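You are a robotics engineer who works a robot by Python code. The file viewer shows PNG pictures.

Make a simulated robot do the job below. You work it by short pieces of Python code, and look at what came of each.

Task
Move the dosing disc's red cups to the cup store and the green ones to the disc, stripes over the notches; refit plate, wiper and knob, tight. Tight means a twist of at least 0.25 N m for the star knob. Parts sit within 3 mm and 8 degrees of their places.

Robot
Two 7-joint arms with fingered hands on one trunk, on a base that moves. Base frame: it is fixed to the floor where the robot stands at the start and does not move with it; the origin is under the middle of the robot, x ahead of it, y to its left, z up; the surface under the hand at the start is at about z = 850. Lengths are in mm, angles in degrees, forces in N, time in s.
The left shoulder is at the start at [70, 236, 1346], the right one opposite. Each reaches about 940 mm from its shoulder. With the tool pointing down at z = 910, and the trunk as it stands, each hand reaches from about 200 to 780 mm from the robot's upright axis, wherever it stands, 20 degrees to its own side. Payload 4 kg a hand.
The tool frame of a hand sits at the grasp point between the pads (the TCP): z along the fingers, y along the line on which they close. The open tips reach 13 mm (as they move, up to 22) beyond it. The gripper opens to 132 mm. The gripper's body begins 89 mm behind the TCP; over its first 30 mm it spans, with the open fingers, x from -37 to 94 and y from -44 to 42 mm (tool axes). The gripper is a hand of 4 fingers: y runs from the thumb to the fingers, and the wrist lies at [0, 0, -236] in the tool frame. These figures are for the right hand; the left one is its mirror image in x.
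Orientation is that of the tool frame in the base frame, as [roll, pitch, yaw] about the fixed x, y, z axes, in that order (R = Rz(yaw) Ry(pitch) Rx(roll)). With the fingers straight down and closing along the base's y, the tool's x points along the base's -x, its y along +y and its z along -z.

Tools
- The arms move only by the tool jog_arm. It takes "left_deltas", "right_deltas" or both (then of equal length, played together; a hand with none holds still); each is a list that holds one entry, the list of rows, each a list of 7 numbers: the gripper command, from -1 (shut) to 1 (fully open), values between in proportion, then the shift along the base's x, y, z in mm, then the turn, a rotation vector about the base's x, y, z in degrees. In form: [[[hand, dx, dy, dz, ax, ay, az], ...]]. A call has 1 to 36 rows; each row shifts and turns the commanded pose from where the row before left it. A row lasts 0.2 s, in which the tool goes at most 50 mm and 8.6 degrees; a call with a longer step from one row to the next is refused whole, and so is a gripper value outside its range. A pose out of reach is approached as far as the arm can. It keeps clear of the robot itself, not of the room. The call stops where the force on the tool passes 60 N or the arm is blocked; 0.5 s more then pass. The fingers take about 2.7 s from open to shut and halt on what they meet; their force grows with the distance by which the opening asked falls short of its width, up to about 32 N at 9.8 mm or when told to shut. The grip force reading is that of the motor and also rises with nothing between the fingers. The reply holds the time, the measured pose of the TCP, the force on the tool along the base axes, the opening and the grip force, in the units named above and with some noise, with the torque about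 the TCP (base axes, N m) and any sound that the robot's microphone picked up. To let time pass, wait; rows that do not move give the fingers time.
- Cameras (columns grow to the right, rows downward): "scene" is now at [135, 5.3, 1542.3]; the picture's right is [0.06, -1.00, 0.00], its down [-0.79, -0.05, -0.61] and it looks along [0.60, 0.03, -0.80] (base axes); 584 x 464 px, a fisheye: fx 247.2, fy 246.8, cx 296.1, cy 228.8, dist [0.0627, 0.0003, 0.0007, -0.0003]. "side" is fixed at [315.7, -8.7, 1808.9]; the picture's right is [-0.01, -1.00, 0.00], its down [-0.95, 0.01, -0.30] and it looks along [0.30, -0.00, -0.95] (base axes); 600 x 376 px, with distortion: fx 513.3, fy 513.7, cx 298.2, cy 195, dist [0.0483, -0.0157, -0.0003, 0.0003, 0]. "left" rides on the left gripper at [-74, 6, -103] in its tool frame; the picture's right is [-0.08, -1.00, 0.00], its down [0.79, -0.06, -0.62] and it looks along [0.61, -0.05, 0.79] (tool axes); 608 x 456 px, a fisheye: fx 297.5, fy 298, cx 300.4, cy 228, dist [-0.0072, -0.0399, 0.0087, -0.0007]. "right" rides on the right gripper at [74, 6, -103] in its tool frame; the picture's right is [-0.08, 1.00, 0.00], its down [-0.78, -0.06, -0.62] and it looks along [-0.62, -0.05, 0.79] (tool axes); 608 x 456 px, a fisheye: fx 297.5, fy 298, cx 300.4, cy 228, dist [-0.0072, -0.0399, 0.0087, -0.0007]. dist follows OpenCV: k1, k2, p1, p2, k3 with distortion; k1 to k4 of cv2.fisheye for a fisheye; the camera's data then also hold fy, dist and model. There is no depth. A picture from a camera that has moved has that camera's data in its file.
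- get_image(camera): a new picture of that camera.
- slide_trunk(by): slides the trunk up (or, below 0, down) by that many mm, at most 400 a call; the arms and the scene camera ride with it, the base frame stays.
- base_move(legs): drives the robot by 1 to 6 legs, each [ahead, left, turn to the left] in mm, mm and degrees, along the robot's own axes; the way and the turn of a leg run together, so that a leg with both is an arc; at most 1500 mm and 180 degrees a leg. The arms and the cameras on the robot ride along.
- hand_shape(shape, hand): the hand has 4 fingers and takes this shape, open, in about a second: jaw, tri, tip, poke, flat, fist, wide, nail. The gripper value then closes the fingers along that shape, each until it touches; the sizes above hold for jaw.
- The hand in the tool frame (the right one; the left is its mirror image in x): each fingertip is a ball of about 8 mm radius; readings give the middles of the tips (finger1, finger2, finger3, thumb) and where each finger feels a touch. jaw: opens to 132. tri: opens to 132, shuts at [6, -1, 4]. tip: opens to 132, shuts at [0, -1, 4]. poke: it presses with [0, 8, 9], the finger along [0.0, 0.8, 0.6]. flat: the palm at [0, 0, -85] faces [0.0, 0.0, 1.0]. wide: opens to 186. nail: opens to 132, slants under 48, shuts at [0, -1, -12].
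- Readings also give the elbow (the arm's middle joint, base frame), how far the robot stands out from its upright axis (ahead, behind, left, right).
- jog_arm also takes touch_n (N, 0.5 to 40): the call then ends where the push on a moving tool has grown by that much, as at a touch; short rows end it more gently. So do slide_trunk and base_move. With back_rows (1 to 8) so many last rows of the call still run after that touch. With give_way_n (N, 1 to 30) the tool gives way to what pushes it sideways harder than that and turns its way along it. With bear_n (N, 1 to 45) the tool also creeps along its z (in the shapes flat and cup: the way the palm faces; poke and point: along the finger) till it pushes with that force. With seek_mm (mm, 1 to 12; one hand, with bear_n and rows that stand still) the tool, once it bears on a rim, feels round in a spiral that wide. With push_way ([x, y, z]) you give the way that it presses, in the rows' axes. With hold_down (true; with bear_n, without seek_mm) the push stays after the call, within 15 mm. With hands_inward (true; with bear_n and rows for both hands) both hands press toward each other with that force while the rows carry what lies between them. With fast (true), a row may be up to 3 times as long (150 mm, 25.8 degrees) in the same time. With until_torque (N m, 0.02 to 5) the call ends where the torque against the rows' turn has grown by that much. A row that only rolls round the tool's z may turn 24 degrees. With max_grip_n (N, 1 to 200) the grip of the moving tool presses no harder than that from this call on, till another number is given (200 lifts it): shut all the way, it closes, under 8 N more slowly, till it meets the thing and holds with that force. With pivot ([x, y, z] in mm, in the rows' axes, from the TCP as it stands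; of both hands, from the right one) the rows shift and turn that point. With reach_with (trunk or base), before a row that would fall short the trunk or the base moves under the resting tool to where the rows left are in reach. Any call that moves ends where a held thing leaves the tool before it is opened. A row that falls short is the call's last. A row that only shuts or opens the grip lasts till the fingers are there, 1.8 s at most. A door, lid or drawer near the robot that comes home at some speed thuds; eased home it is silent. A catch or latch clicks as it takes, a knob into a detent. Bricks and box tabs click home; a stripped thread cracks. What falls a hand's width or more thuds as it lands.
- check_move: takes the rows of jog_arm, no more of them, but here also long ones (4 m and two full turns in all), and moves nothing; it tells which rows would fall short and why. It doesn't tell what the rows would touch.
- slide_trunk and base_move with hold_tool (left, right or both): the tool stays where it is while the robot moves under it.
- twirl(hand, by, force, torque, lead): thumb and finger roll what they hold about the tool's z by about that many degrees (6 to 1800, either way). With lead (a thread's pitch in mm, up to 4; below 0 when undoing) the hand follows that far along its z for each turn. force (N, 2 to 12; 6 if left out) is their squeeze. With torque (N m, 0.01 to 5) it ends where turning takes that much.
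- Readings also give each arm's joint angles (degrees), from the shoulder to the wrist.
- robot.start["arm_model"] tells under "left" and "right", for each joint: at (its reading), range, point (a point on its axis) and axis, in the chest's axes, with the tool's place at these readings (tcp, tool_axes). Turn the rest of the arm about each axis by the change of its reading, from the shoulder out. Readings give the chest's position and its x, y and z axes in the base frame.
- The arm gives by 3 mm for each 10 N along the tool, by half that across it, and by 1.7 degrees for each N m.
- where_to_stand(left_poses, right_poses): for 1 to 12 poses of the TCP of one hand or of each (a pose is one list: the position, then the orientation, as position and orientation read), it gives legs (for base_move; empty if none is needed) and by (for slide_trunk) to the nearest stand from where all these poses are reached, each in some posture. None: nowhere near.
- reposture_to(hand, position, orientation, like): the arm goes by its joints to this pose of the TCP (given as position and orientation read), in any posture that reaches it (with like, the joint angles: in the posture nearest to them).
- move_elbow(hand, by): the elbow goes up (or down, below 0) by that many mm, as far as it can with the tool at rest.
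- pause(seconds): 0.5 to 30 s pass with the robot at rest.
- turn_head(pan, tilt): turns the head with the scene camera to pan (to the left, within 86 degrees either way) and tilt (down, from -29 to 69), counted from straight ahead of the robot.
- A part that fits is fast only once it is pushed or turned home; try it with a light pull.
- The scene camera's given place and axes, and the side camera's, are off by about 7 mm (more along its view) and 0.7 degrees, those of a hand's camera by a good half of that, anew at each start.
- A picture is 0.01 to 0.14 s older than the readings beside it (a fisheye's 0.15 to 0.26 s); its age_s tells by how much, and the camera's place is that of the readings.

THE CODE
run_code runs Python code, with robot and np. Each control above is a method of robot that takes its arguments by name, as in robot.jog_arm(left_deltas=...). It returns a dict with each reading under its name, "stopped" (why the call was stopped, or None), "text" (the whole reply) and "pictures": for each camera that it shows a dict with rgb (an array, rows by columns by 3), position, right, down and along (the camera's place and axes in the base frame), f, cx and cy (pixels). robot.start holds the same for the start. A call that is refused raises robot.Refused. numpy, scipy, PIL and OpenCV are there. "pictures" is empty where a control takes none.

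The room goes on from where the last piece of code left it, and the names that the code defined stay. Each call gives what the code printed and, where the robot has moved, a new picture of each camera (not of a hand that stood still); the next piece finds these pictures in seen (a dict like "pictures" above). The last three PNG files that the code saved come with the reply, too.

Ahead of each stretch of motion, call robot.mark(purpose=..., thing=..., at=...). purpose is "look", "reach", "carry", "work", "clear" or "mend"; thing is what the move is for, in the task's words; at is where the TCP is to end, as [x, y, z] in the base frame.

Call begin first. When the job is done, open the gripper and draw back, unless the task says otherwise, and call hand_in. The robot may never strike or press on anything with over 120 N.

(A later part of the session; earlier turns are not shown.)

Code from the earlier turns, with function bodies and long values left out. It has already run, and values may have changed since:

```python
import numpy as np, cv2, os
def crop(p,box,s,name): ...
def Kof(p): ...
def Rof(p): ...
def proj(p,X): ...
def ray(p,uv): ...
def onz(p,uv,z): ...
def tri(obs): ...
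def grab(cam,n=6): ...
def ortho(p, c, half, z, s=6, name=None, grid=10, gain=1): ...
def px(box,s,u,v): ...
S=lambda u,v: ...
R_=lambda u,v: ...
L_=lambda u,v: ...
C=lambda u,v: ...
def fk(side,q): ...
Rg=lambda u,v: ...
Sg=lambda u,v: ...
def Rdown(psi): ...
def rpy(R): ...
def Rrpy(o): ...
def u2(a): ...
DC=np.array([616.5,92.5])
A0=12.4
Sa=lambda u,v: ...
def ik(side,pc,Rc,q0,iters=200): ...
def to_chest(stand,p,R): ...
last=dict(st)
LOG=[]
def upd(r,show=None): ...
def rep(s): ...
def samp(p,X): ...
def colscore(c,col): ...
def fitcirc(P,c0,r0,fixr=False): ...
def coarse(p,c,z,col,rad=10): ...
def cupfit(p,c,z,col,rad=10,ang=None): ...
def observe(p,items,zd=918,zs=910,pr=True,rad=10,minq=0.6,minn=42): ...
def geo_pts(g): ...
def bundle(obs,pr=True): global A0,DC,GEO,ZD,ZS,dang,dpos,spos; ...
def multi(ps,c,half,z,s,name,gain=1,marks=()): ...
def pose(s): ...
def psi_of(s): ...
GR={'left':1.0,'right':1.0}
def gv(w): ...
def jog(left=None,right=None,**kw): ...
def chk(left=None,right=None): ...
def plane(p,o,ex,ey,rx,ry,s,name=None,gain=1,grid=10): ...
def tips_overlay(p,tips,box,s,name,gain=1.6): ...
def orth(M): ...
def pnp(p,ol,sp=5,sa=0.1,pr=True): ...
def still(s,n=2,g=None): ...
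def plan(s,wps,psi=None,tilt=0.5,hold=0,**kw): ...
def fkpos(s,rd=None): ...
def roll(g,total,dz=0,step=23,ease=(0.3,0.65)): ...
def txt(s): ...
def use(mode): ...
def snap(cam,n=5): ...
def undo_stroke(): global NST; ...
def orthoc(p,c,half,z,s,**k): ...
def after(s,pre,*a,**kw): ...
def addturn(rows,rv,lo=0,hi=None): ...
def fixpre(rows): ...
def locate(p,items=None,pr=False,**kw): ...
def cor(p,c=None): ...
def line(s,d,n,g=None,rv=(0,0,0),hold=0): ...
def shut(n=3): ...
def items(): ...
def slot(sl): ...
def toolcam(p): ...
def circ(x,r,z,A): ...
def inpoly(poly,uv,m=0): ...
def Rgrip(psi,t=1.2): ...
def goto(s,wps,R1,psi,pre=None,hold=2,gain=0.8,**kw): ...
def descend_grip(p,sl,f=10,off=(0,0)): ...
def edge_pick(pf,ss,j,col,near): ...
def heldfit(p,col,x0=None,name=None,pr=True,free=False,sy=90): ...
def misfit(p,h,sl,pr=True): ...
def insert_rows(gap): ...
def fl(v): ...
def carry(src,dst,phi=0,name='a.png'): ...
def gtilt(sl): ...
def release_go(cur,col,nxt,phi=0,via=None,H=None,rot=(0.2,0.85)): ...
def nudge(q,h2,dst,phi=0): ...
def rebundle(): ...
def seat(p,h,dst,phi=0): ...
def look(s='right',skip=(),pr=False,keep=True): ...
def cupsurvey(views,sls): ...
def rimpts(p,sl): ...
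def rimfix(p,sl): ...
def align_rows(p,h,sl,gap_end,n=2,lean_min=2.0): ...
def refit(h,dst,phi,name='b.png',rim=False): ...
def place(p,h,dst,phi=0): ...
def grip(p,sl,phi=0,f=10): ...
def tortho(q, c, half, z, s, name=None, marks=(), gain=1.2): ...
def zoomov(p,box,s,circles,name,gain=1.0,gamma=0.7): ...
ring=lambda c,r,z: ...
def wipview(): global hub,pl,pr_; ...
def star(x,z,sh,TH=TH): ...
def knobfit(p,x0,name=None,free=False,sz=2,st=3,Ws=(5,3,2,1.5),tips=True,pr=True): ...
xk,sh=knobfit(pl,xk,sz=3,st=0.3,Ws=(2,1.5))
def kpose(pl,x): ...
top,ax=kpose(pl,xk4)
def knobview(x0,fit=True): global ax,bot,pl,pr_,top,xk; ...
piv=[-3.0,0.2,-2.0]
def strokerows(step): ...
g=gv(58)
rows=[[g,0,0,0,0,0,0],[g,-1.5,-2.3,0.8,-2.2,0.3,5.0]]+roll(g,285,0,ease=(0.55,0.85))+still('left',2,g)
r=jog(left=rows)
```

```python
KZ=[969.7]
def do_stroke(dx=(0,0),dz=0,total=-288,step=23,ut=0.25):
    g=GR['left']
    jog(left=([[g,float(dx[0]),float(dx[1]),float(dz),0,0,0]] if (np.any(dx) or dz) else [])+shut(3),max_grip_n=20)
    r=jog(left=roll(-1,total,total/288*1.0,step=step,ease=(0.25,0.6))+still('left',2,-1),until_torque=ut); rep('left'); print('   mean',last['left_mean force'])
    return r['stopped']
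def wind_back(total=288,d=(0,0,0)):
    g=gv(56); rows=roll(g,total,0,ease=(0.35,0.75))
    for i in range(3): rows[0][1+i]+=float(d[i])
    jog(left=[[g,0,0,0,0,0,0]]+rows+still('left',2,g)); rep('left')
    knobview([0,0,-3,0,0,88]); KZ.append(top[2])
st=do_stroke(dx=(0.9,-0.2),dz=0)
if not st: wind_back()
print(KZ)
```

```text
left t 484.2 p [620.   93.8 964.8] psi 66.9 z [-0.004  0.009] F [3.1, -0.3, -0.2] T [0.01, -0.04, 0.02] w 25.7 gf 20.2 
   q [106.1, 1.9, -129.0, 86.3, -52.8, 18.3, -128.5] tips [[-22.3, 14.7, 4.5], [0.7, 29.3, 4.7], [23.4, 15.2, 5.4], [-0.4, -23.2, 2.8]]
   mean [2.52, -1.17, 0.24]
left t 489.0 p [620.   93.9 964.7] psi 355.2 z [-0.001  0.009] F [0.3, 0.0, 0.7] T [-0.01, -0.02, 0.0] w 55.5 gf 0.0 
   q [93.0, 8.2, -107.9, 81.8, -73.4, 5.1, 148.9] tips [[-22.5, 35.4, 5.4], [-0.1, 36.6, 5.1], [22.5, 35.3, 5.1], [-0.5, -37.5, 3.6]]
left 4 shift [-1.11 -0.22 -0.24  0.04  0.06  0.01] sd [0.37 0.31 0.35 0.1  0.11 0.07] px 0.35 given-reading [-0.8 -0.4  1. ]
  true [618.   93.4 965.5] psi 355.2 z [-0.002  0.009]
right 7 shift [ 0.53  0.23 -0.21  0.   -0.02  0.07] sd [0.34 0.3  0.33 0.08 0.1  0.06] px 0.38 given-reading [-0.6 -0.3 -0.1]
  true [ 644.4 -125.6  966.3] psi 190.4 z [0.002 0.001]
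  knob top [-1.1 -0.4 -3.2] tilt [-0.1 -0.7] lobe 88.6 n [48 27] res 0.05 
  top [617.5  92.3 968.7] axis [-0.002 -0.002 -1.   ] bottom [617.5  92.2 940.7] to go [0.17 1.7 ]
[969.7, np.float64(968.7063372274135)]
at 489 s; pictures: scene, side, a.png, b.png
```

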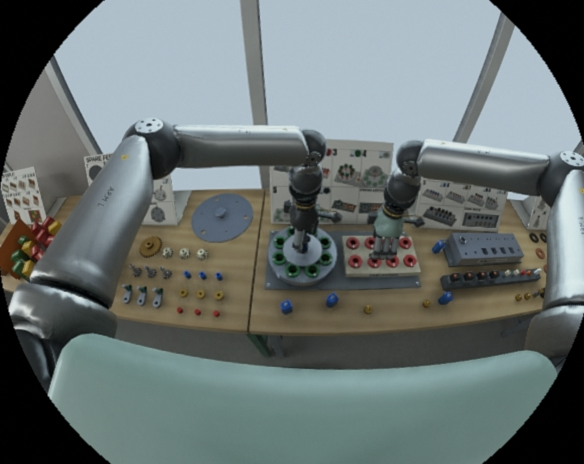

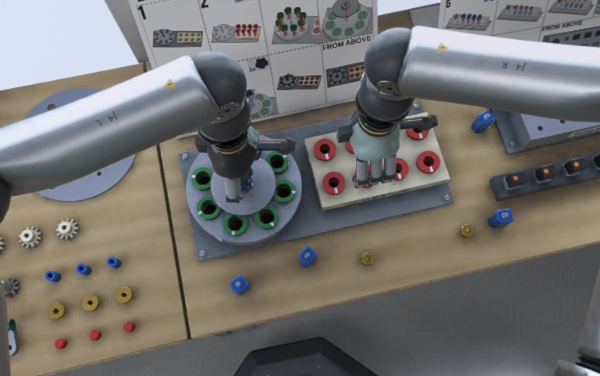

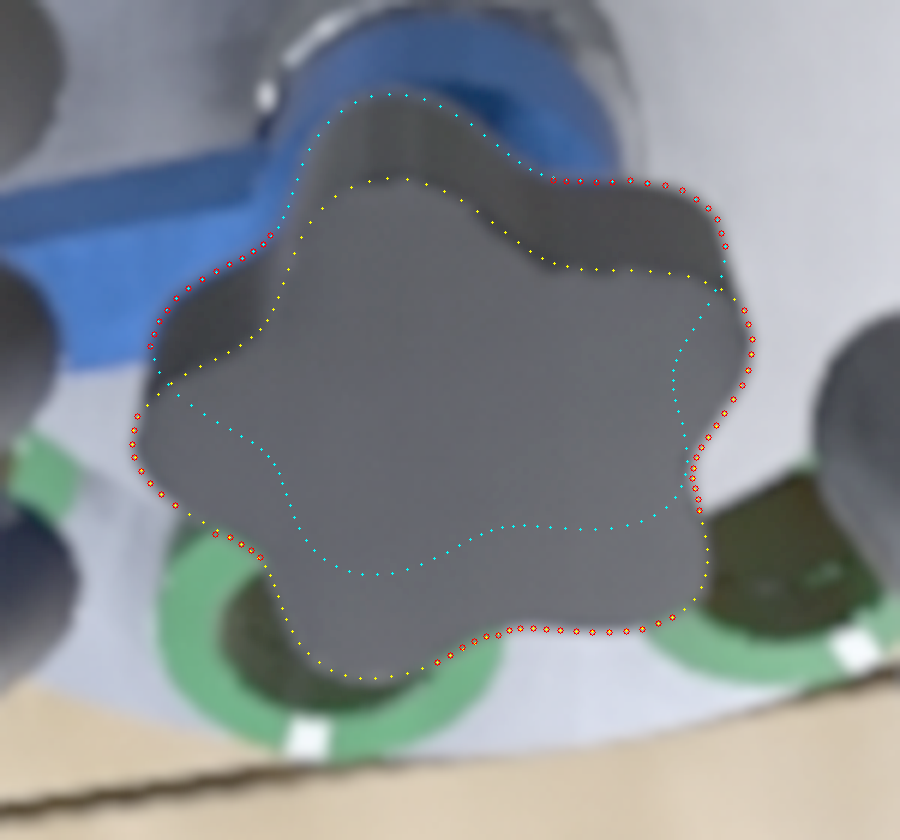

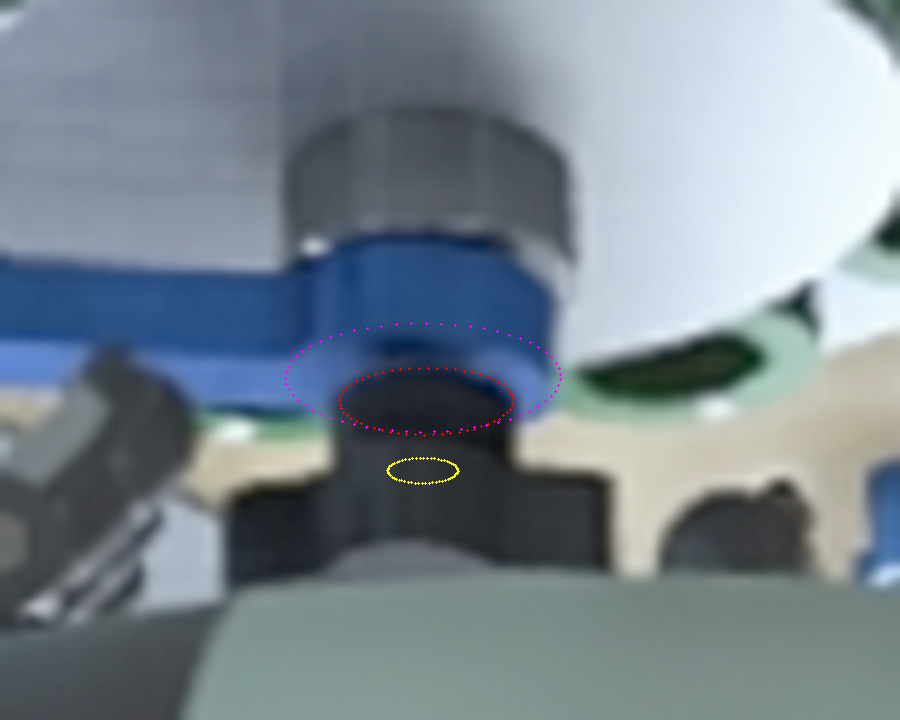

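```python
for k in range(2):
    st=do_stroke()
    if st: break
    wind_back()
print(KZ)
```

```text
left t 494.5 p [618.8  94.  963.3] psi 67.1 z [-0.005  0.006] F [2.1, 1.1, -0.3] T [0.01, -0.01, 0.05] w 27.1 gf 19.9 
   q [105.4, 2.1, -128.6, 85.9, -53.3, 17.9, -128.6] tips [[-22.6, 13.9, 5.8], [0.6, 28.4, 5.5], [22.7, 13.9, 4.9], [0.1, -23.6, 2.3]]
   mean [2.54, 0.33, -0.38]
left t 499.3 p [618.5  95.  962.7] psi 355.1 z [-0.005  0.007] F [0.4, -0.3, 0.0] T [0.03, 0.03, -0.01] w 56.2 gf 0.1 
   q [92.4, 8.3, -107.5, 81.2, -73.7, 4.8, 148.3] tips [[-23.0, 35.7, 4.8], [0.6, 34.9, 5.3], [23.8, 35.6, 5.9], [0.3, -37.4, 3.2]]
left 4 shift [-0.   -0.52  0.69  0.05  0.06  0.01] sd [0.37 0.31 0.37 0.1  0.11 0.07] px 0.41 given-reading [-0.1 -0.5  1.3]
  true [618.2  94.1 964.7] psi 355.1 z [-0.005  0.008]
right 7 shift [ 0.48  0.19 -0.16  0.01 -0.02  0.07] sd [0.34 0.3  0.33 0.08 0.1  0.06] px 0.4 given-reading [-0.6 -0.3 -0.1]
  true [ 644.4 -125.6  966.2] psi 190.4 z [0.002 0.001]
  knob top [-1.8 -0.5 -2.9] tilt [-0.1 -0.7] lobe 88.1 n [50 30] res 0.19 
  top [617.6  92.4 967.6] axis [-0.005 -0.005 -1.   ] bottom [617.4  92.2 939.6] to go [0.23 1.69]
left t 505.1 p [618.1  94.2 963.7] psi 67.1 z [-0.008  0.003] F [-1.6, 0.3, -0.2] T [0.0, 0.0, 0.1] w 26.5 gf 13.8 
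   q [105.9, 2.1, -128.8, 86.0, -53.1, 18.4, -128.6] tips [[-22.6, 14.0, 5.6], [-0.4, 26.7, 4.8], [23.6, 14.0, 5.2], [0.2, -24.7, 2.7]]
   mean [0.07, -0.21, 0.32]
left t 510.0 p [618.3  94.3 964.2] psi 355.0 z [-0.001  0.007] F [0.0, -1.0, -0.7] T [-0.01, 0.03, 0.02] w 55.8 gf 0.0 
   q [92.4, 8.3, -107.5, 81.3, -73.6, 4.6, 148.2] tips [[-22.8, 35.5, 5.6], [-0.1, 36.5, 3.8], [22.8, 36.4, 6.4], [0.0, -37.6, 3.8]]
left 4 shift [-0.05 -0.08 -0.69  0.04  0.06  0.02] sd [0.36 0.31 0.32 0.1  0.11 0.07] px 0.4 given-reading [-0.4 -0.5  0.3]
  true [617.8  93.8 963.8] psi 355.0 z [-0.002  0.008]
right 7 shift [ 0.3   0.36 -0.33 -0.01 -0.03  0.04] sd [0.34 0.3  0.33 0.08 0.1  0.06] px 0.43 given-reading [-0.6 -0.3 -0.1]
  true [ 644.2 -125.5  966.1] psi 190.4 z [0.002 0.001]
  knob top [-1.5 -0.1 -2.7] tilt [-0.  -0.3] lobe 88.4 n [51 30] res 0.16 
  top [617.5  92.3 966.5] axis [-0.003  0.002 -1.   ] bottom [617.4  92.4 938.5] to go [0.21 1.49]
[969.7, np.float64(968.7063372274135), np.float64(967.5646516762912), np.float64(966.5247629244449)]
at 510 s; pictures: scene, side, a.png, b.png
```

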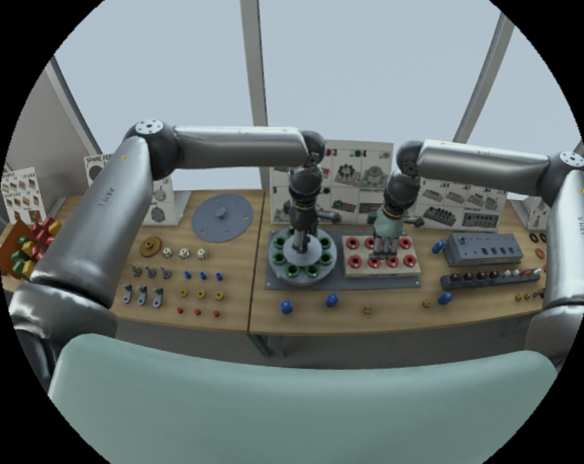

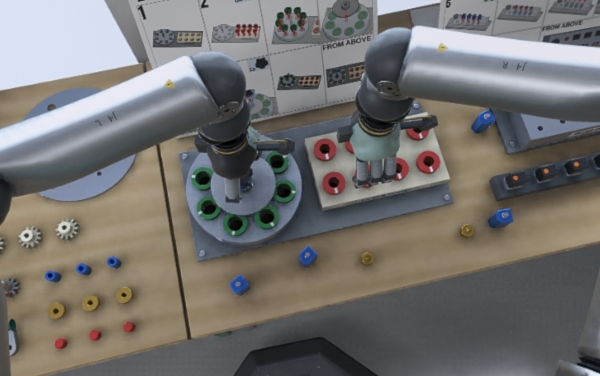

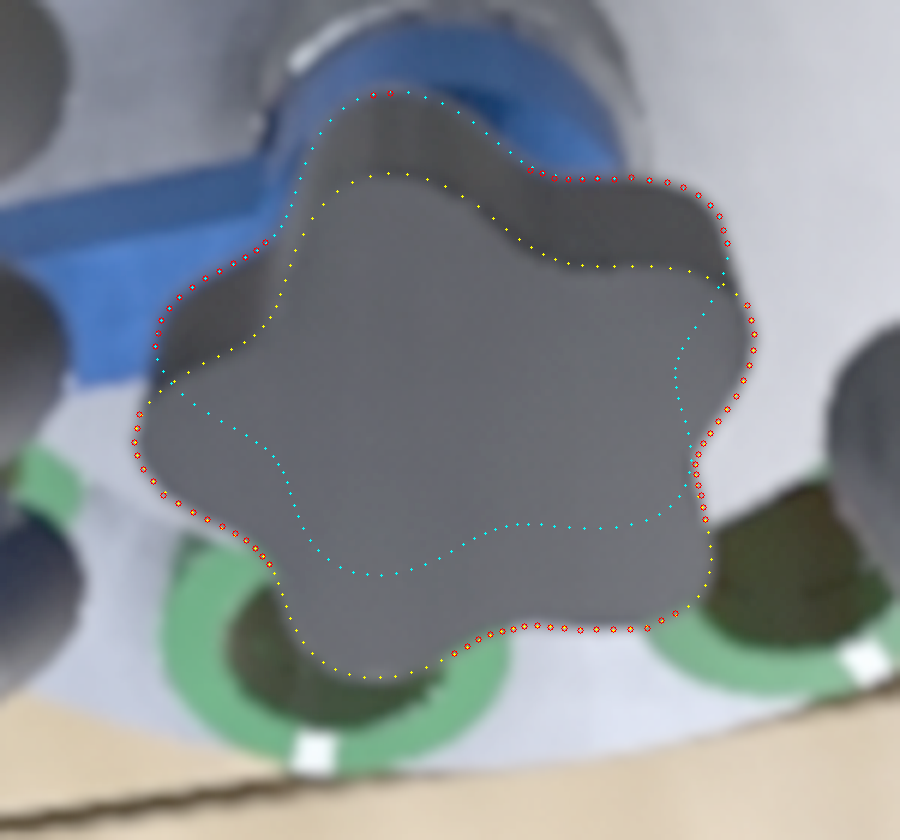

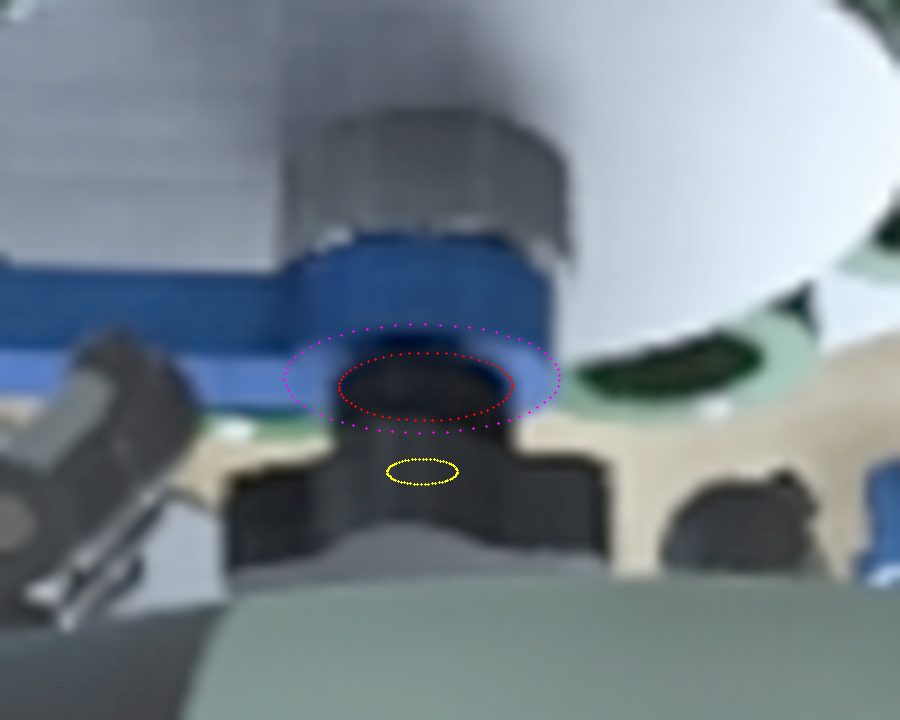

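```python
jog(left=shut(5),max_grip_n=25); rep('left')
steps=[6,13,18,18,18,18,16,14,12]+[10]*15+[5]
print(sum(steps))
rows=[[-1,0,0,-s/288.,0,0,-float(s)] for s in steps]+still('left',2,-1)
r=jog(left=rows,until_torque=0.32); rep('left'); print('   mean',last['left_mean force']); print(r['stopped'])
knobview([-1.5,0,-2.7,0,0,86])
```

```text
left t 512.3 p [618.4  93.9 963.6] psi 354.9 z [-0.001  0.007] F [0.6, -0.9, -0.6] T [0.0, -0.05, 0.02] w 26.6 gf 25.3 
   q [92.4, 8.3, -107.6, 81.4, -73.5, 4.5, 148.2] tips [[-23.3, 13.9, 5.7], [0.2, 28.1, 4.4], [22.3, 13.4, 4.6], [-0.4, -24.6, 3.2]]
288
left t 518.4 p [618.7  95.4 961.7] psi 67.1 z [-0.008  0.003] F [-1.4, 1.8, 0.9] T [0.04, 0.01, -0.01] w 26.1 gf 24.8 
   q [105.6, 2.1, -128.7, 85.8, -53.2, 18.3, -128.7] tips [[-23.3, 13.9, 5.7], [0.2, 28.1, 4.4], [22.3, 13.4, 4.6], [-0.1, -23.7, 3.3]]
   mean [-0.69, 0.39, -0.06]
None
left 3 shift [-0.98 -0.6  -0.84  0.01 -0.02  0.15] sd [0.3  0.3  0.48 0.1  0.1  0.12] px 0.35 given-reading [-0.2 -0.6  1. ]
  true [617.5  94.  961.8] psi 67.2 z [-0.009  0.004]
right 7 shift [ 0.4   0.05 -0.01  0.01 -0.01  0.06] sd [0.34 0.3  0.34 0.08 0.09 0.06] px 0.39 given-reading [-0.6 -0.3 -0.1]
  true [ 644.4 -125.8  966.4] psi 190.4 z [0.002 0.001]
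  knob top [-1.4 -0.7 -3.5] tilt [-0.1  0.3] lobe 89.2 n [21 17] res 0.13 
  top [618.5  92.8 965.3] axis [-0.013  0.008 -1.   ] bottom [618.1  93.1 937.3] to go [-0.48  0.84]
at 518 s; pictures: scene, left, side, a.png, b.png
```

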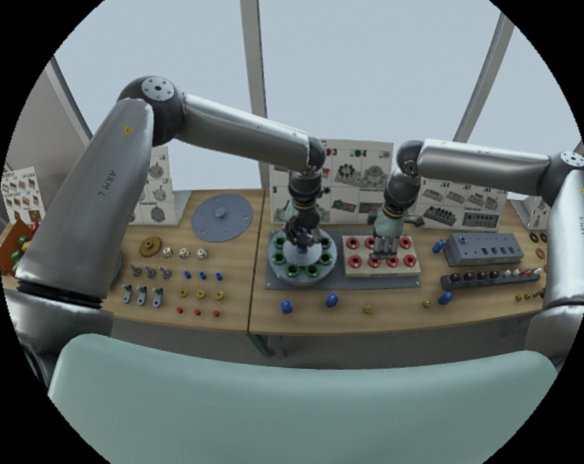

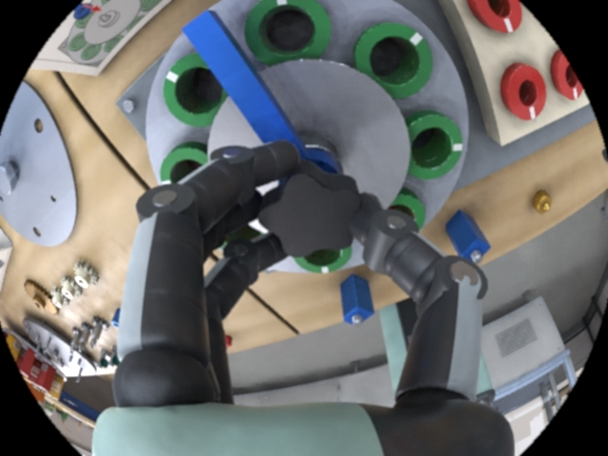

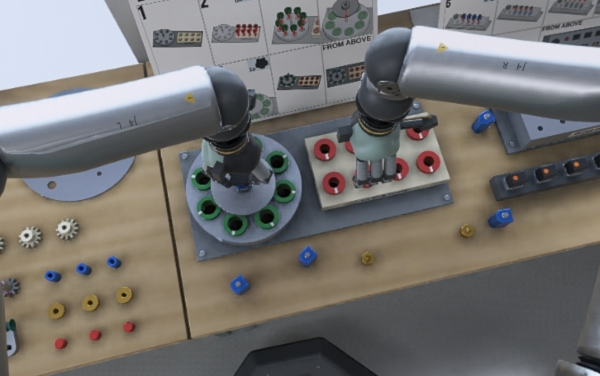

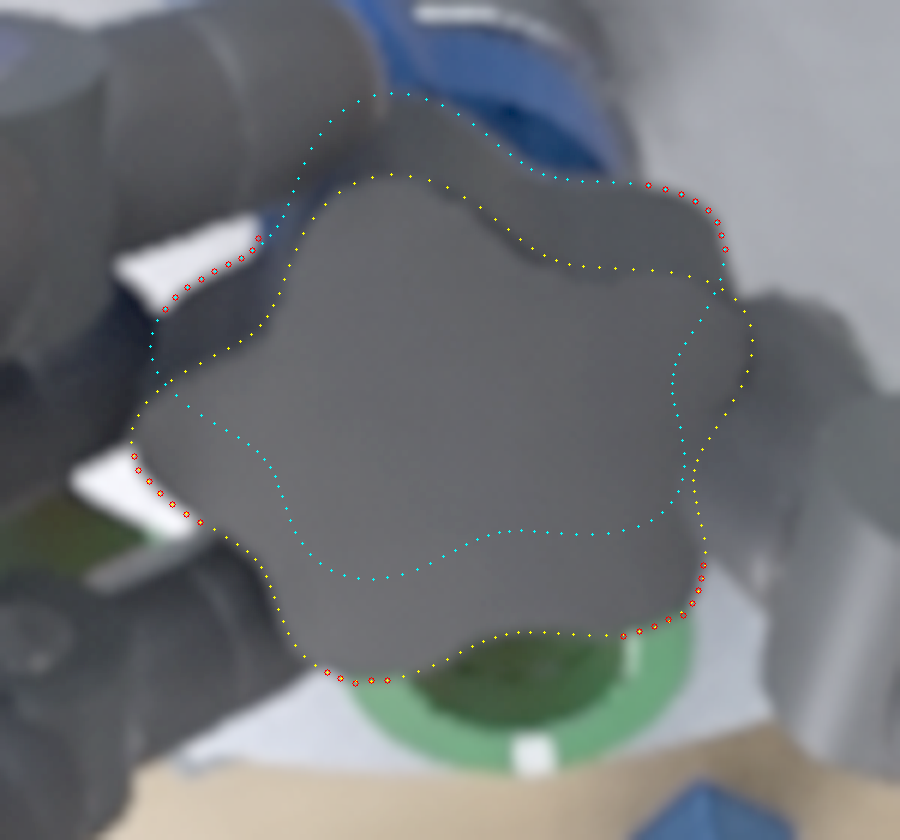

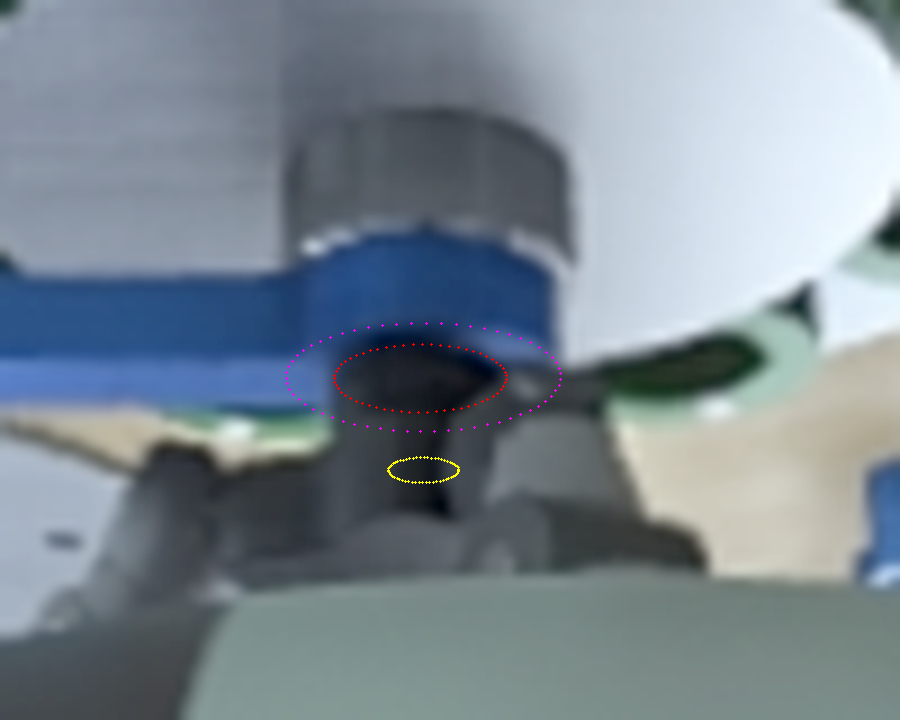

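```python
wind_back()
jog(left=shut(5),max_grip_n=28); rep('left')
rows=[[-1,0,0,-s/288.,0,0,-float(s)] for s in [4]+[8]*35]
r=jog(left=rows,until_torque=0.35); rep('left'); print(r['text'])
knobview([-1.5,0,-2.7,0,0,86])
```

```text
left t 523.9 p [618.7  93.1 960.6] psi 355.0 z [0.001 0.009] F [-1.2, -0.1, 0.2] T [-0.02, 0.0, 0.0] w 56.3 gf 0.0 
   q [92.0, 8.3, -107.4, 81.4, -73.6, 4.1, 148.4] tips [[-23.6, 35.9, 4.6], [0.2, 36.0, 5.2], [23.2, 35.8, 4.5], [0.8, -37.7, 2.7]]
left 5 shift [ 0.39  0.43  1.71  0.02  0.07 -0.05] sd [0.37 0.28 0.32 0.09 0.11 0.07] px 0.43 given-reading [-0.8 -0.4  1.3]
  true [618.2  93.2 963.7] psi 355.0 z [-0.     0.008]
right 7 shift [ 0.47  0.13 -0.04  0.   -0.02  0.07] sd [0.34 0.3  0.33 0.08 0.1  0.06] px 0.39 given-reading [-0.6 -0.3 -0.1]
  true [ 644.4 -125.7  966.3] psi 190.4 z [0.002 0.001]
  knob top [-1.  -0.5 -2.1] tilt [ 0.  -0.4] lobe 89.0 n [52 27] res 0.04 
  top [617.6  92.2 965.8] axis [-0.001  0.002 -1.   ] bottom [617.6  92.2 937.8] to go [0.09 1.67]
left t 526.2 p [618.8  93.2 960.1] psi 355.0 z [0.002 0.009] F [1.4, 0.6, 0.1] T [-0.02, -0.05, 0.02] w 26.7 gf 28.2 
   q [92.0, 8.3, -107.4, 81.5, -73.5, 4.0, 148.5] tips [[-22.7, 13.7, 4.4], [0.5, 29.1, 4.5], [22.8, 14.2, 5.1], [0.4, -23.4, 3.4]]
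STOPPED: stopped in row 12 (left hand): the torque grew by the amount asked; the commanded pose is now the measured one
left t 529.7 p [619.   94.6 960.8] psi 269.3 z [-0.    -0.005] F [-0.6, -0.7, 0.6] T [-0.04, -0.02, 0.0] w 26.8 gf 28.2 
   q [100.8, 5.4, -121.3, 84.8, -60.4, 13.3, 69.3] tips [[-22.7, 13.7, 4.4], [0.3, 28.2, 4.6], [22.8, 14.2, 5.1], [0.4, -23.4, 3.4]]
t: 529.7
left_position: [619.0, 94.6, 960.8]
left_orientation: [179.7, 0.0, -0.7]
left_force: [-0.6, -0.7, 0.6]
left_wrist_torque: [-0.04, -0.02, 0.0]
left_width: 26.8
left_grip_force: 28.2
left_shape: jaw
left_fingertips: [[-22.7, 13.7, 4.4], [0.3, 28.2, 4.6], [22.8, 14.2, 5.1], [0.4, -23.4, 3.4]]
left_touch: [[-20.3, 9.9, 4.7], [0.9, 23.0, 4.5], [19.6, 9.7, 5.7], [0.9, -16.9, 3.6]]
left_joint angles: [100.8, 5.4, -121.3, 84.8, -60.4, 13.3, 69.3]
left_elbow: [454.1, 298.3, 1401.3]
right_position: [644.6, -125.5, 966.6]
right_orientation: [-179.9, 0.0, -79.7]
right_force: [0.6, -0.9, 0.3]
right_wrist_torque: [0.01, -0.01, 0.02]
right_width: 54.2
right_grip_force: 0.1
right_shape: jaw
right_fingertips: [[22.3, 34.4, 6.0], [0.2, 35.1, 4.6], [-23.3, 35.5, 4.8], [-0.4, -36.8, 4.3]]
right_joint angles: [100.1, 35.7, -118.0, 99.8, -66.9, 4.1, -27.3]
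right_elbow: [522.7, -357.8, 1388.8]
left joints allow a turn about the tool's z of: [250.0, -110.0]
trunk travel left (down, up): [-832.0, 108.0]
robot x, y, heading: [88.9, -12.4, 10.1]
stands out: [602.0, 288.0, 315.0, 498.0]
chest position: [93.2, -13.0, 1352.1]
chest axes: [[0.9845, 0.1753, -0.0042], [-0.1753, 0.9845, 0.0008], [0.0043, -0.0001, 1.0]]
head pan, tilt: [3.3, 52.5]
stopped in row 12 (left hand): the torque grew by the amount asked; the commanded pose is now the measured one
left 5 shift [-1.12  0.07  0.58 -0.01 -0.02 -0.14] sd [0.3  0.3  0.25 0.09 0.1  0.07] px 0.45 given-reading [-0.7 -0.9  0.5]
  true [617.3  93.6 961.9] psi 269.2 z [-0.001 -0.005]
right 7 shift [ 0.26  0.15 -0.18  0.   -0.01  0.04] sd [0.33 0.3  0.33 0.08 0.09 0.06] px 0.41 given-reading [-0.6 -0.3 -0.1]
  true [ 644.2 -125.7  966.3] psi 190.4 z [0.002 0.001]
  knob top [-1.9  0.1 -4.5] tilt [-0.3  5.2] lobe 89.3 n [ 7 15] res 0.04 
  top [615.3  93.5 966.4] axis [ 0.091 -0.011 -0.996] bottom [617.9  93.2 938.5] to go [-0.21  0.69]
at 530 s; pictures: scene, left, side, a.png, b.png
```

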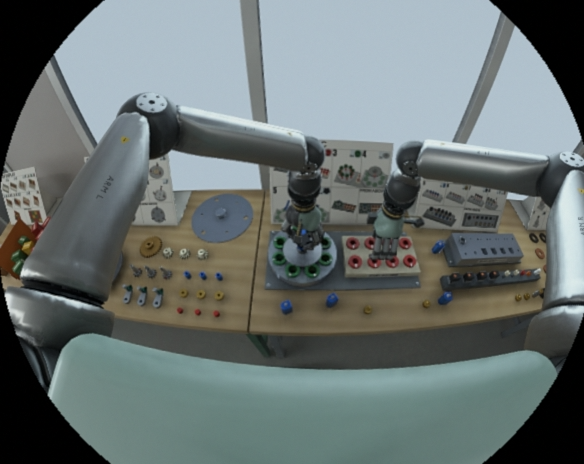

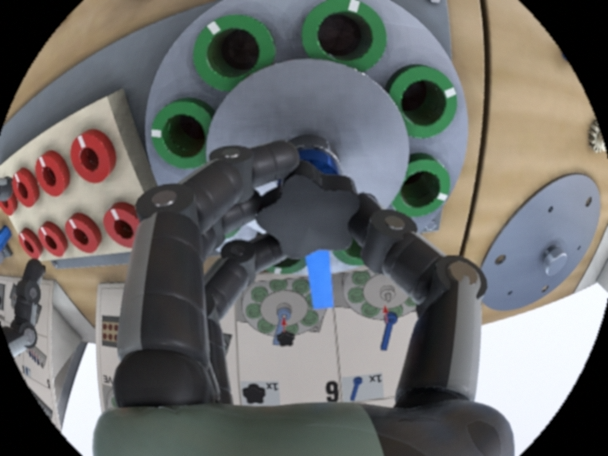

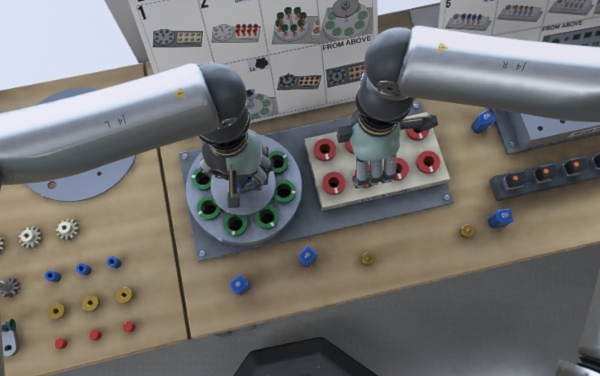

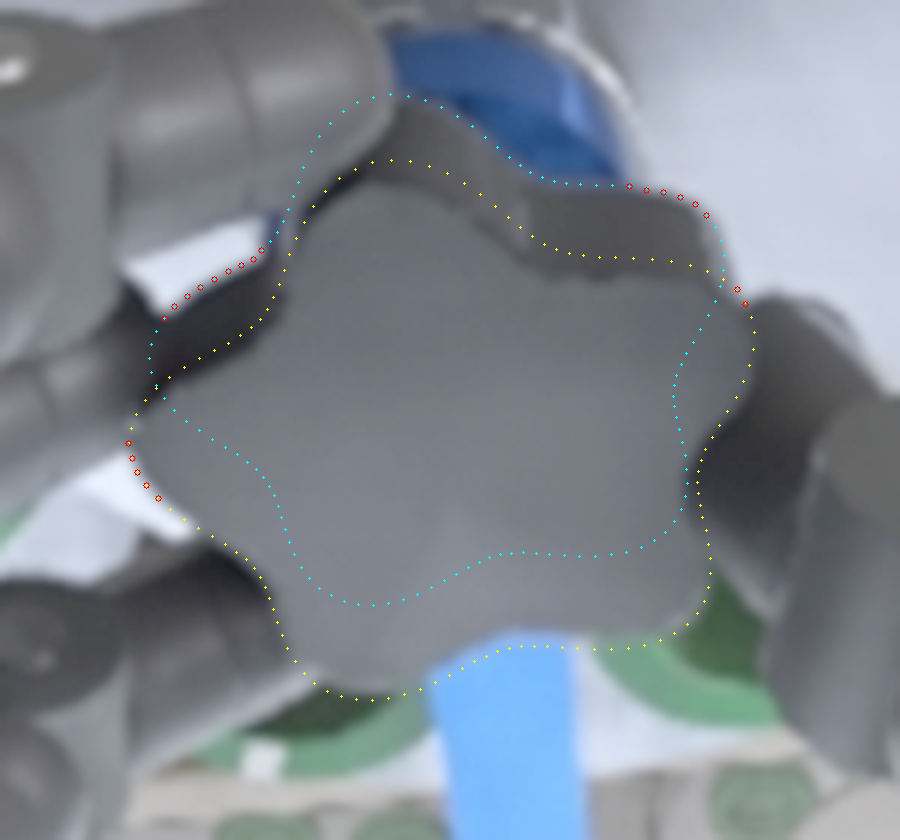

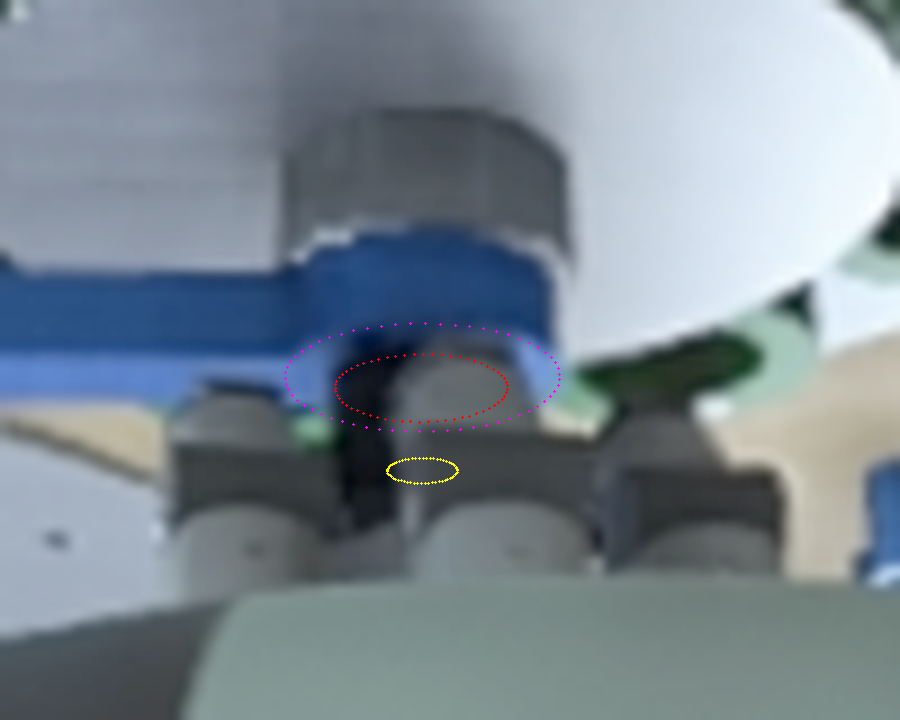

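```python
robot.mark(purpose='work',thing='star knob, tighten',at=fl(pose('left')[0]))
r=jog(left=[[-1,0,0,0,0,0,-1.0]]*2+still('left',3,-1),until_torque=0.6); rep('left'); print([l for l in r['text'].split('\n') if 'torque' in l or 'mean' in l or 'sound' in l])
```

```text
left t 530.8 p [619.   94.6 960.8] psi 267.8 z [-0.004 -0.005] F [-1.8, 0.6, -0.2] T [-0.01, -0.01, 0.29] w 27.0 gf 27.8 
   q [100.9, 5.3, -121.5, 84.8, -60.1, 13.5, 67.7] tips [[-22.7, 13.7, 4.4], [0.3, 28.2, 4.6], [22.8, 14.2, 5.1], [0.4, -23.4, 3.4]]
['left_mean force: [-1.49, 0.13, -0.18]', 'left_wrist_torque: [-0.01, -0.01, 0.29]', 'right_mean force: [0.22, 0.47, 0.42]', 'right_wrist_torque: [0.03, -0.01, 0.03]']
at 531 s; pictures: scene, side
```

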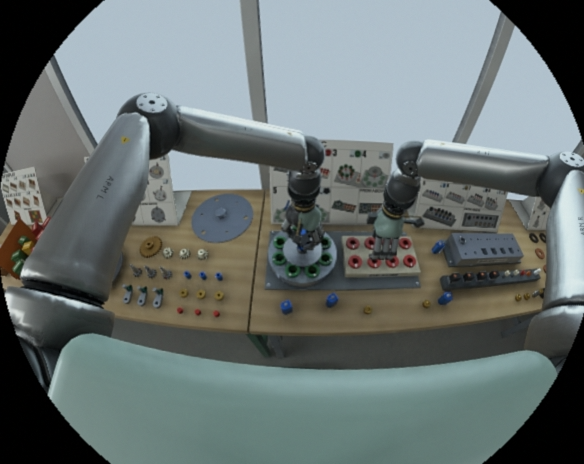

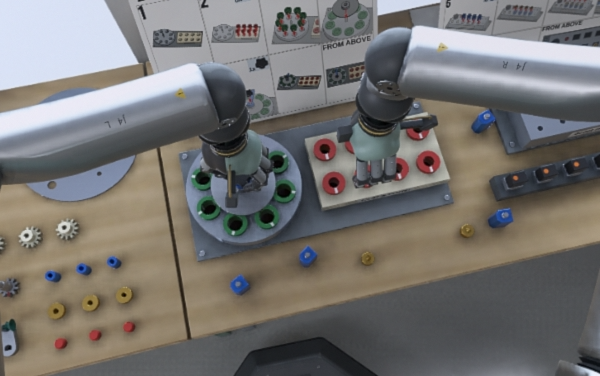

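```python
r=jog(left=[[-1,0,0,0,0,0,-0.7]]*2+still('left',3,-1),until_torque=0.35); rep('left'); print([l for l in r['text'].split('\n') if 'torque' in l or 'mean' in l or 'sound' in l or 'heard' in l])
```

```text
left t 531.9 p [618.9  94.7 960.8] psi 266.7 z [ 0.005 -0.006] F [-1.8, -0.4, -0.7] T [0.0, -0.01, 0.35] w 27.0 gf 28.2 
   q [101.1, 5.4, -121.7, 85.2, -59.9, 13.1, 66.9] tips [[-23.4, 15.1, 5.5], [0.3, 28.2, 4.6], [22.8, 14.2, 5.1], [0.4, -23.4, 3.4]]
['left_mean force: [-1.67, -0.29, -0.2]', 'left_wrist_torque: [0.0, -0.01, 0.35]', 'right_mean force: [0.27, -0.2, -0.01]', 'right_wrist_torque: [-0.02, 0.01, 0.02]']
at 532 s; pictures: scene, side
```

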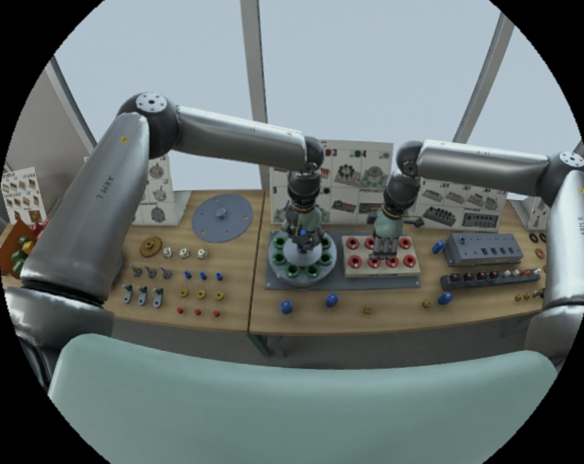

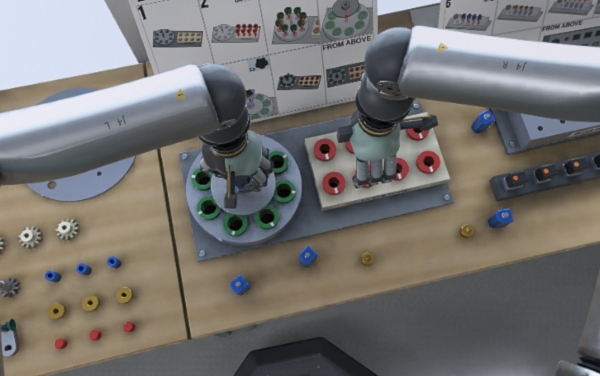

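```python
r=jog(left=[[-1,0,0,0,0,0,-1.0]]*2+still('left',3,-1),until_torque=0.25); rep('left'); print([l for l in r['text'].split('\n') if 'torque' in l or 'mean' in l or 'sound' in l or 'heard' in l])
Tq=last['left_wrist_torque'][2]
if Tq>0.36:
    r=jog(left=[[-1,0,0,0.9,0,0,1.0],[-1,0,0,0.9,0,0,1.0]]+still('left',3,-1)); rep('left'); print(last['left_mean force'])
```

```text
left t 533.0 p [618.9  94.7 960.8] psi 264.5 z [ 0.001 -0.007] F [-1.2, -0.3, 1.1] T [-0.01, -0.03, 0.39] w 27.0 gf 28.4 
   q [101.2, 5.3, -122.0, 85.2, -59.6, 13.5, 64.9] tips [[-23.4, 15.1, 5.5], [0.3, 28.2, 4.6], [22.8, 14.2, 5.1], [0.4, -23.4, 3.4]]
['left_mean force: [-1.21, 0.04, 0.3]', 'left_wrist_torque: [-0.01, -0.03, 0.39]', 'right_mean force: [0.18, -0.25, 0.06]', 'right_wrist_torque: [-0.01, -0.03, -0.04]']
left t 534.1 p [619.   94.6 961.1] psi 266.0 z [-0.002 -0.005] F [-1.9, -0.5, -3.9] T [0.0, -0.01, 0.12] w 27.0 gf 28.2 
   q [101.1, 5.4, -121.6, 85.1, -60.0, 13.5, 66.2] tips [[-23.0, 13.6, 4.9], [0.3, 28.2, 4.6], [22.8, 14.2, 5.1], [0.4, -23.4, 3.4]]
[-0.83, -0.56, -3.11]
at 534 s; pictures: scene, side
```

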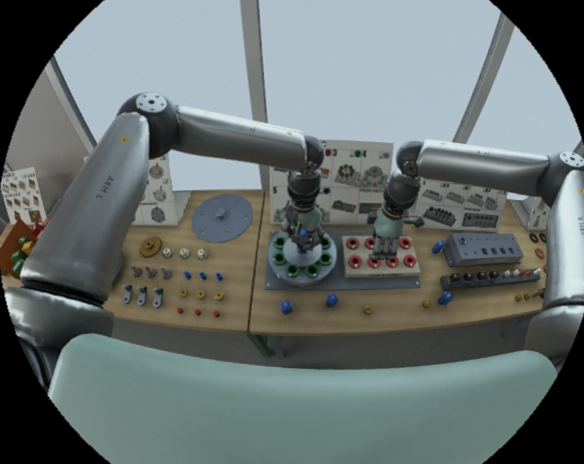

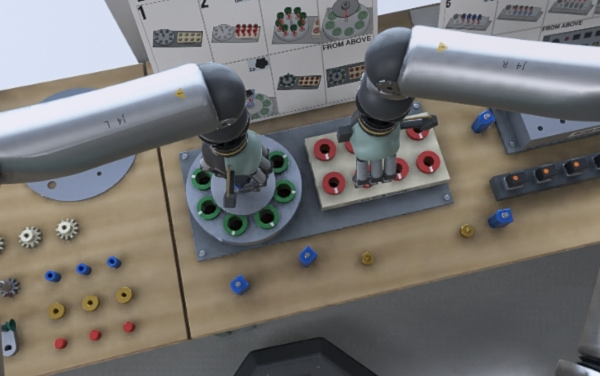

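```python
p0=pose('left')[0]; p1=pose('right')[0]; LE=[560,330,1060]; RE=[600,-330,1060]
robot.mark(purpose='clear',thing='star knob',at=fl(LE))
jog(left=[[gv(58),0,0,0,0,0,0]])
rl=plan('left',[[*p0[:2],1025],LE],psi=psi_of('left'),tilt=0,vmax=36,blend=28,w=80,wspan=(0.3,0.9),hold=2)
rr=plan('right',[[p1[0]-5,p1[1]-20,1020],RE],psi=psi_of('right'),tilt=0,vmax=30,blend=28,w=80,wspan=(0.3,0.9),hold=2)
n=max(len(rl),len(rr)); pad=lambda r_:r_+[[r_[-1][0],0,0,0,0,0,0]]*(n-len(r_))
t_=chk(left=pad(rl),right=pad(rr)); print(t_[:200]); assert 'every row is in reach' in t_
r=jog(left=rl,right=rr); rep('left'); rep('right')
ps=snap('side'); ol=observe(ps,items(),ZD,ZS,rad=5)
multi([ps],DC,115,905,4,'a.png',gain=1.2,marks=[(*DC,60)])
multi([ps],(678,-160),(90,150),ZS,4,'b.png',gain=1.1)
multi([ps],DC+[30,0],90,937,5,'c.png',gain=1.2,marks=[(*DC,16),(*(DC+96*u2(A0)),7)])
```

```text
every row is in reach
left fingertips at the last pose, as now bent (base frame): [[534.0, 295.0, 1055.0], [556.0, 289.0, 1055.0], [580.0, 293.0, 1055.0], [562.0, 369.0, 1057.0]]
right fingertips at t
left t 539.6 p [ 559.5  331.4 1060.4] psi 265.9 z [-0.002 -0.005] F [1.1, -0.1, 0.3] T [-0.01, 0.01, 0.02] w 79.5 gf 0.1 
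   q [120.0, 40.7, -128.1, 105.7, -67.0, 16.9, 46.7] tips [[-23.2, 48.6, 4.0], [-0.1, 48.6, 4.9], [23.4, 48.0, 5.9], [-0.4, -48.0, 4.4]]
right t 539.6 p [ 600.5 -328.4 1060.2] psi 190.3 z [0.002 0.   ] F [-0.5, 0.4, 0.2] T [0.0, 0.02, 0.01] w 79.7 gf 0.0 
   q [122.9, 68.5, -125.1, 113.9, -81.5, 8.5, -47.9] tips [[23.1, 48.2, 6.6], [-0.4, 47.2, 5.7], [-23.1, 48.1, 5.5], [-0.3, -49.0, 4.0]]
side d 0 [679.7 137.6] [-0.5  0.2] r 13.3 e 0.14 n 51 da 0.1 q 0.66
side d 1 [630.8 169. ] [-0.3  0.1] r 13.4 e 0.15 n 51 da -0.6 q 0.72
side d 2 [574.  156.4] [-0.2 -0. ] r 13.7 e 0.12 n 50 da -0.8 q 0.76
side d 3 [543.1 107.3] [0.5 0. ] r 13.5 e 0.21 n 50 da 1.8 q 0.77
side d 4 [555.2  49.9] [ 0.1 -0.5] r 13.4 e 0.16 n 52 da -0.9 q 0.77
side d 5 [603.9  19. ] [-0.3  0.1] r 13.8 e 0.09 n 51 da 1.1 q 0.73
side d 6 [661.5  31.4] [ 0.3 -0. ] r 13.5 e 0.18 n 51 da 0.4 q 0.73
side s 0 [624.2 -75.3] [0.1 0.4] r 10.0 e 0.10 n 65 da 1.1 q 0.87
side s 1 [ 637.3 -136.8] [-0.1 -0.5] r 10.1 e 0.09 n 65 da 0.6 q 0.85
side s 2 [ 650.9 -196.2] [0.2 0.6] r 10.0 e 0.10 n 64 da 0.7 q 0.86
side s 3 [ 664.  -257.1] [-0.   0.2] r 10.1 e 0.10 n 66 da 0.0 q 0.86
side s 4 [692.4 -60.3] [-0.1  0.5] r 10.0 e 0.13 n 65 da 0.7 q 0.86
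side s 5 [ 706.  -121.5] [ 0.2 -0.3] r 10.0 e 0.17 n 65 da 1.4 q 0.86
side s 6 [ 719.5 -181.7] [0.3 0.1] r 10.0 e 0.06 n 65 da 1.7 q 0.85
side s 7 [ 732.4 -242.5] [-0.  -0.2] r 10.0 e 0.07 n 65 da 1.6 q 0.85
at 540 s; pictures: scene, right, left, side, a.png, b.png, c.png
```

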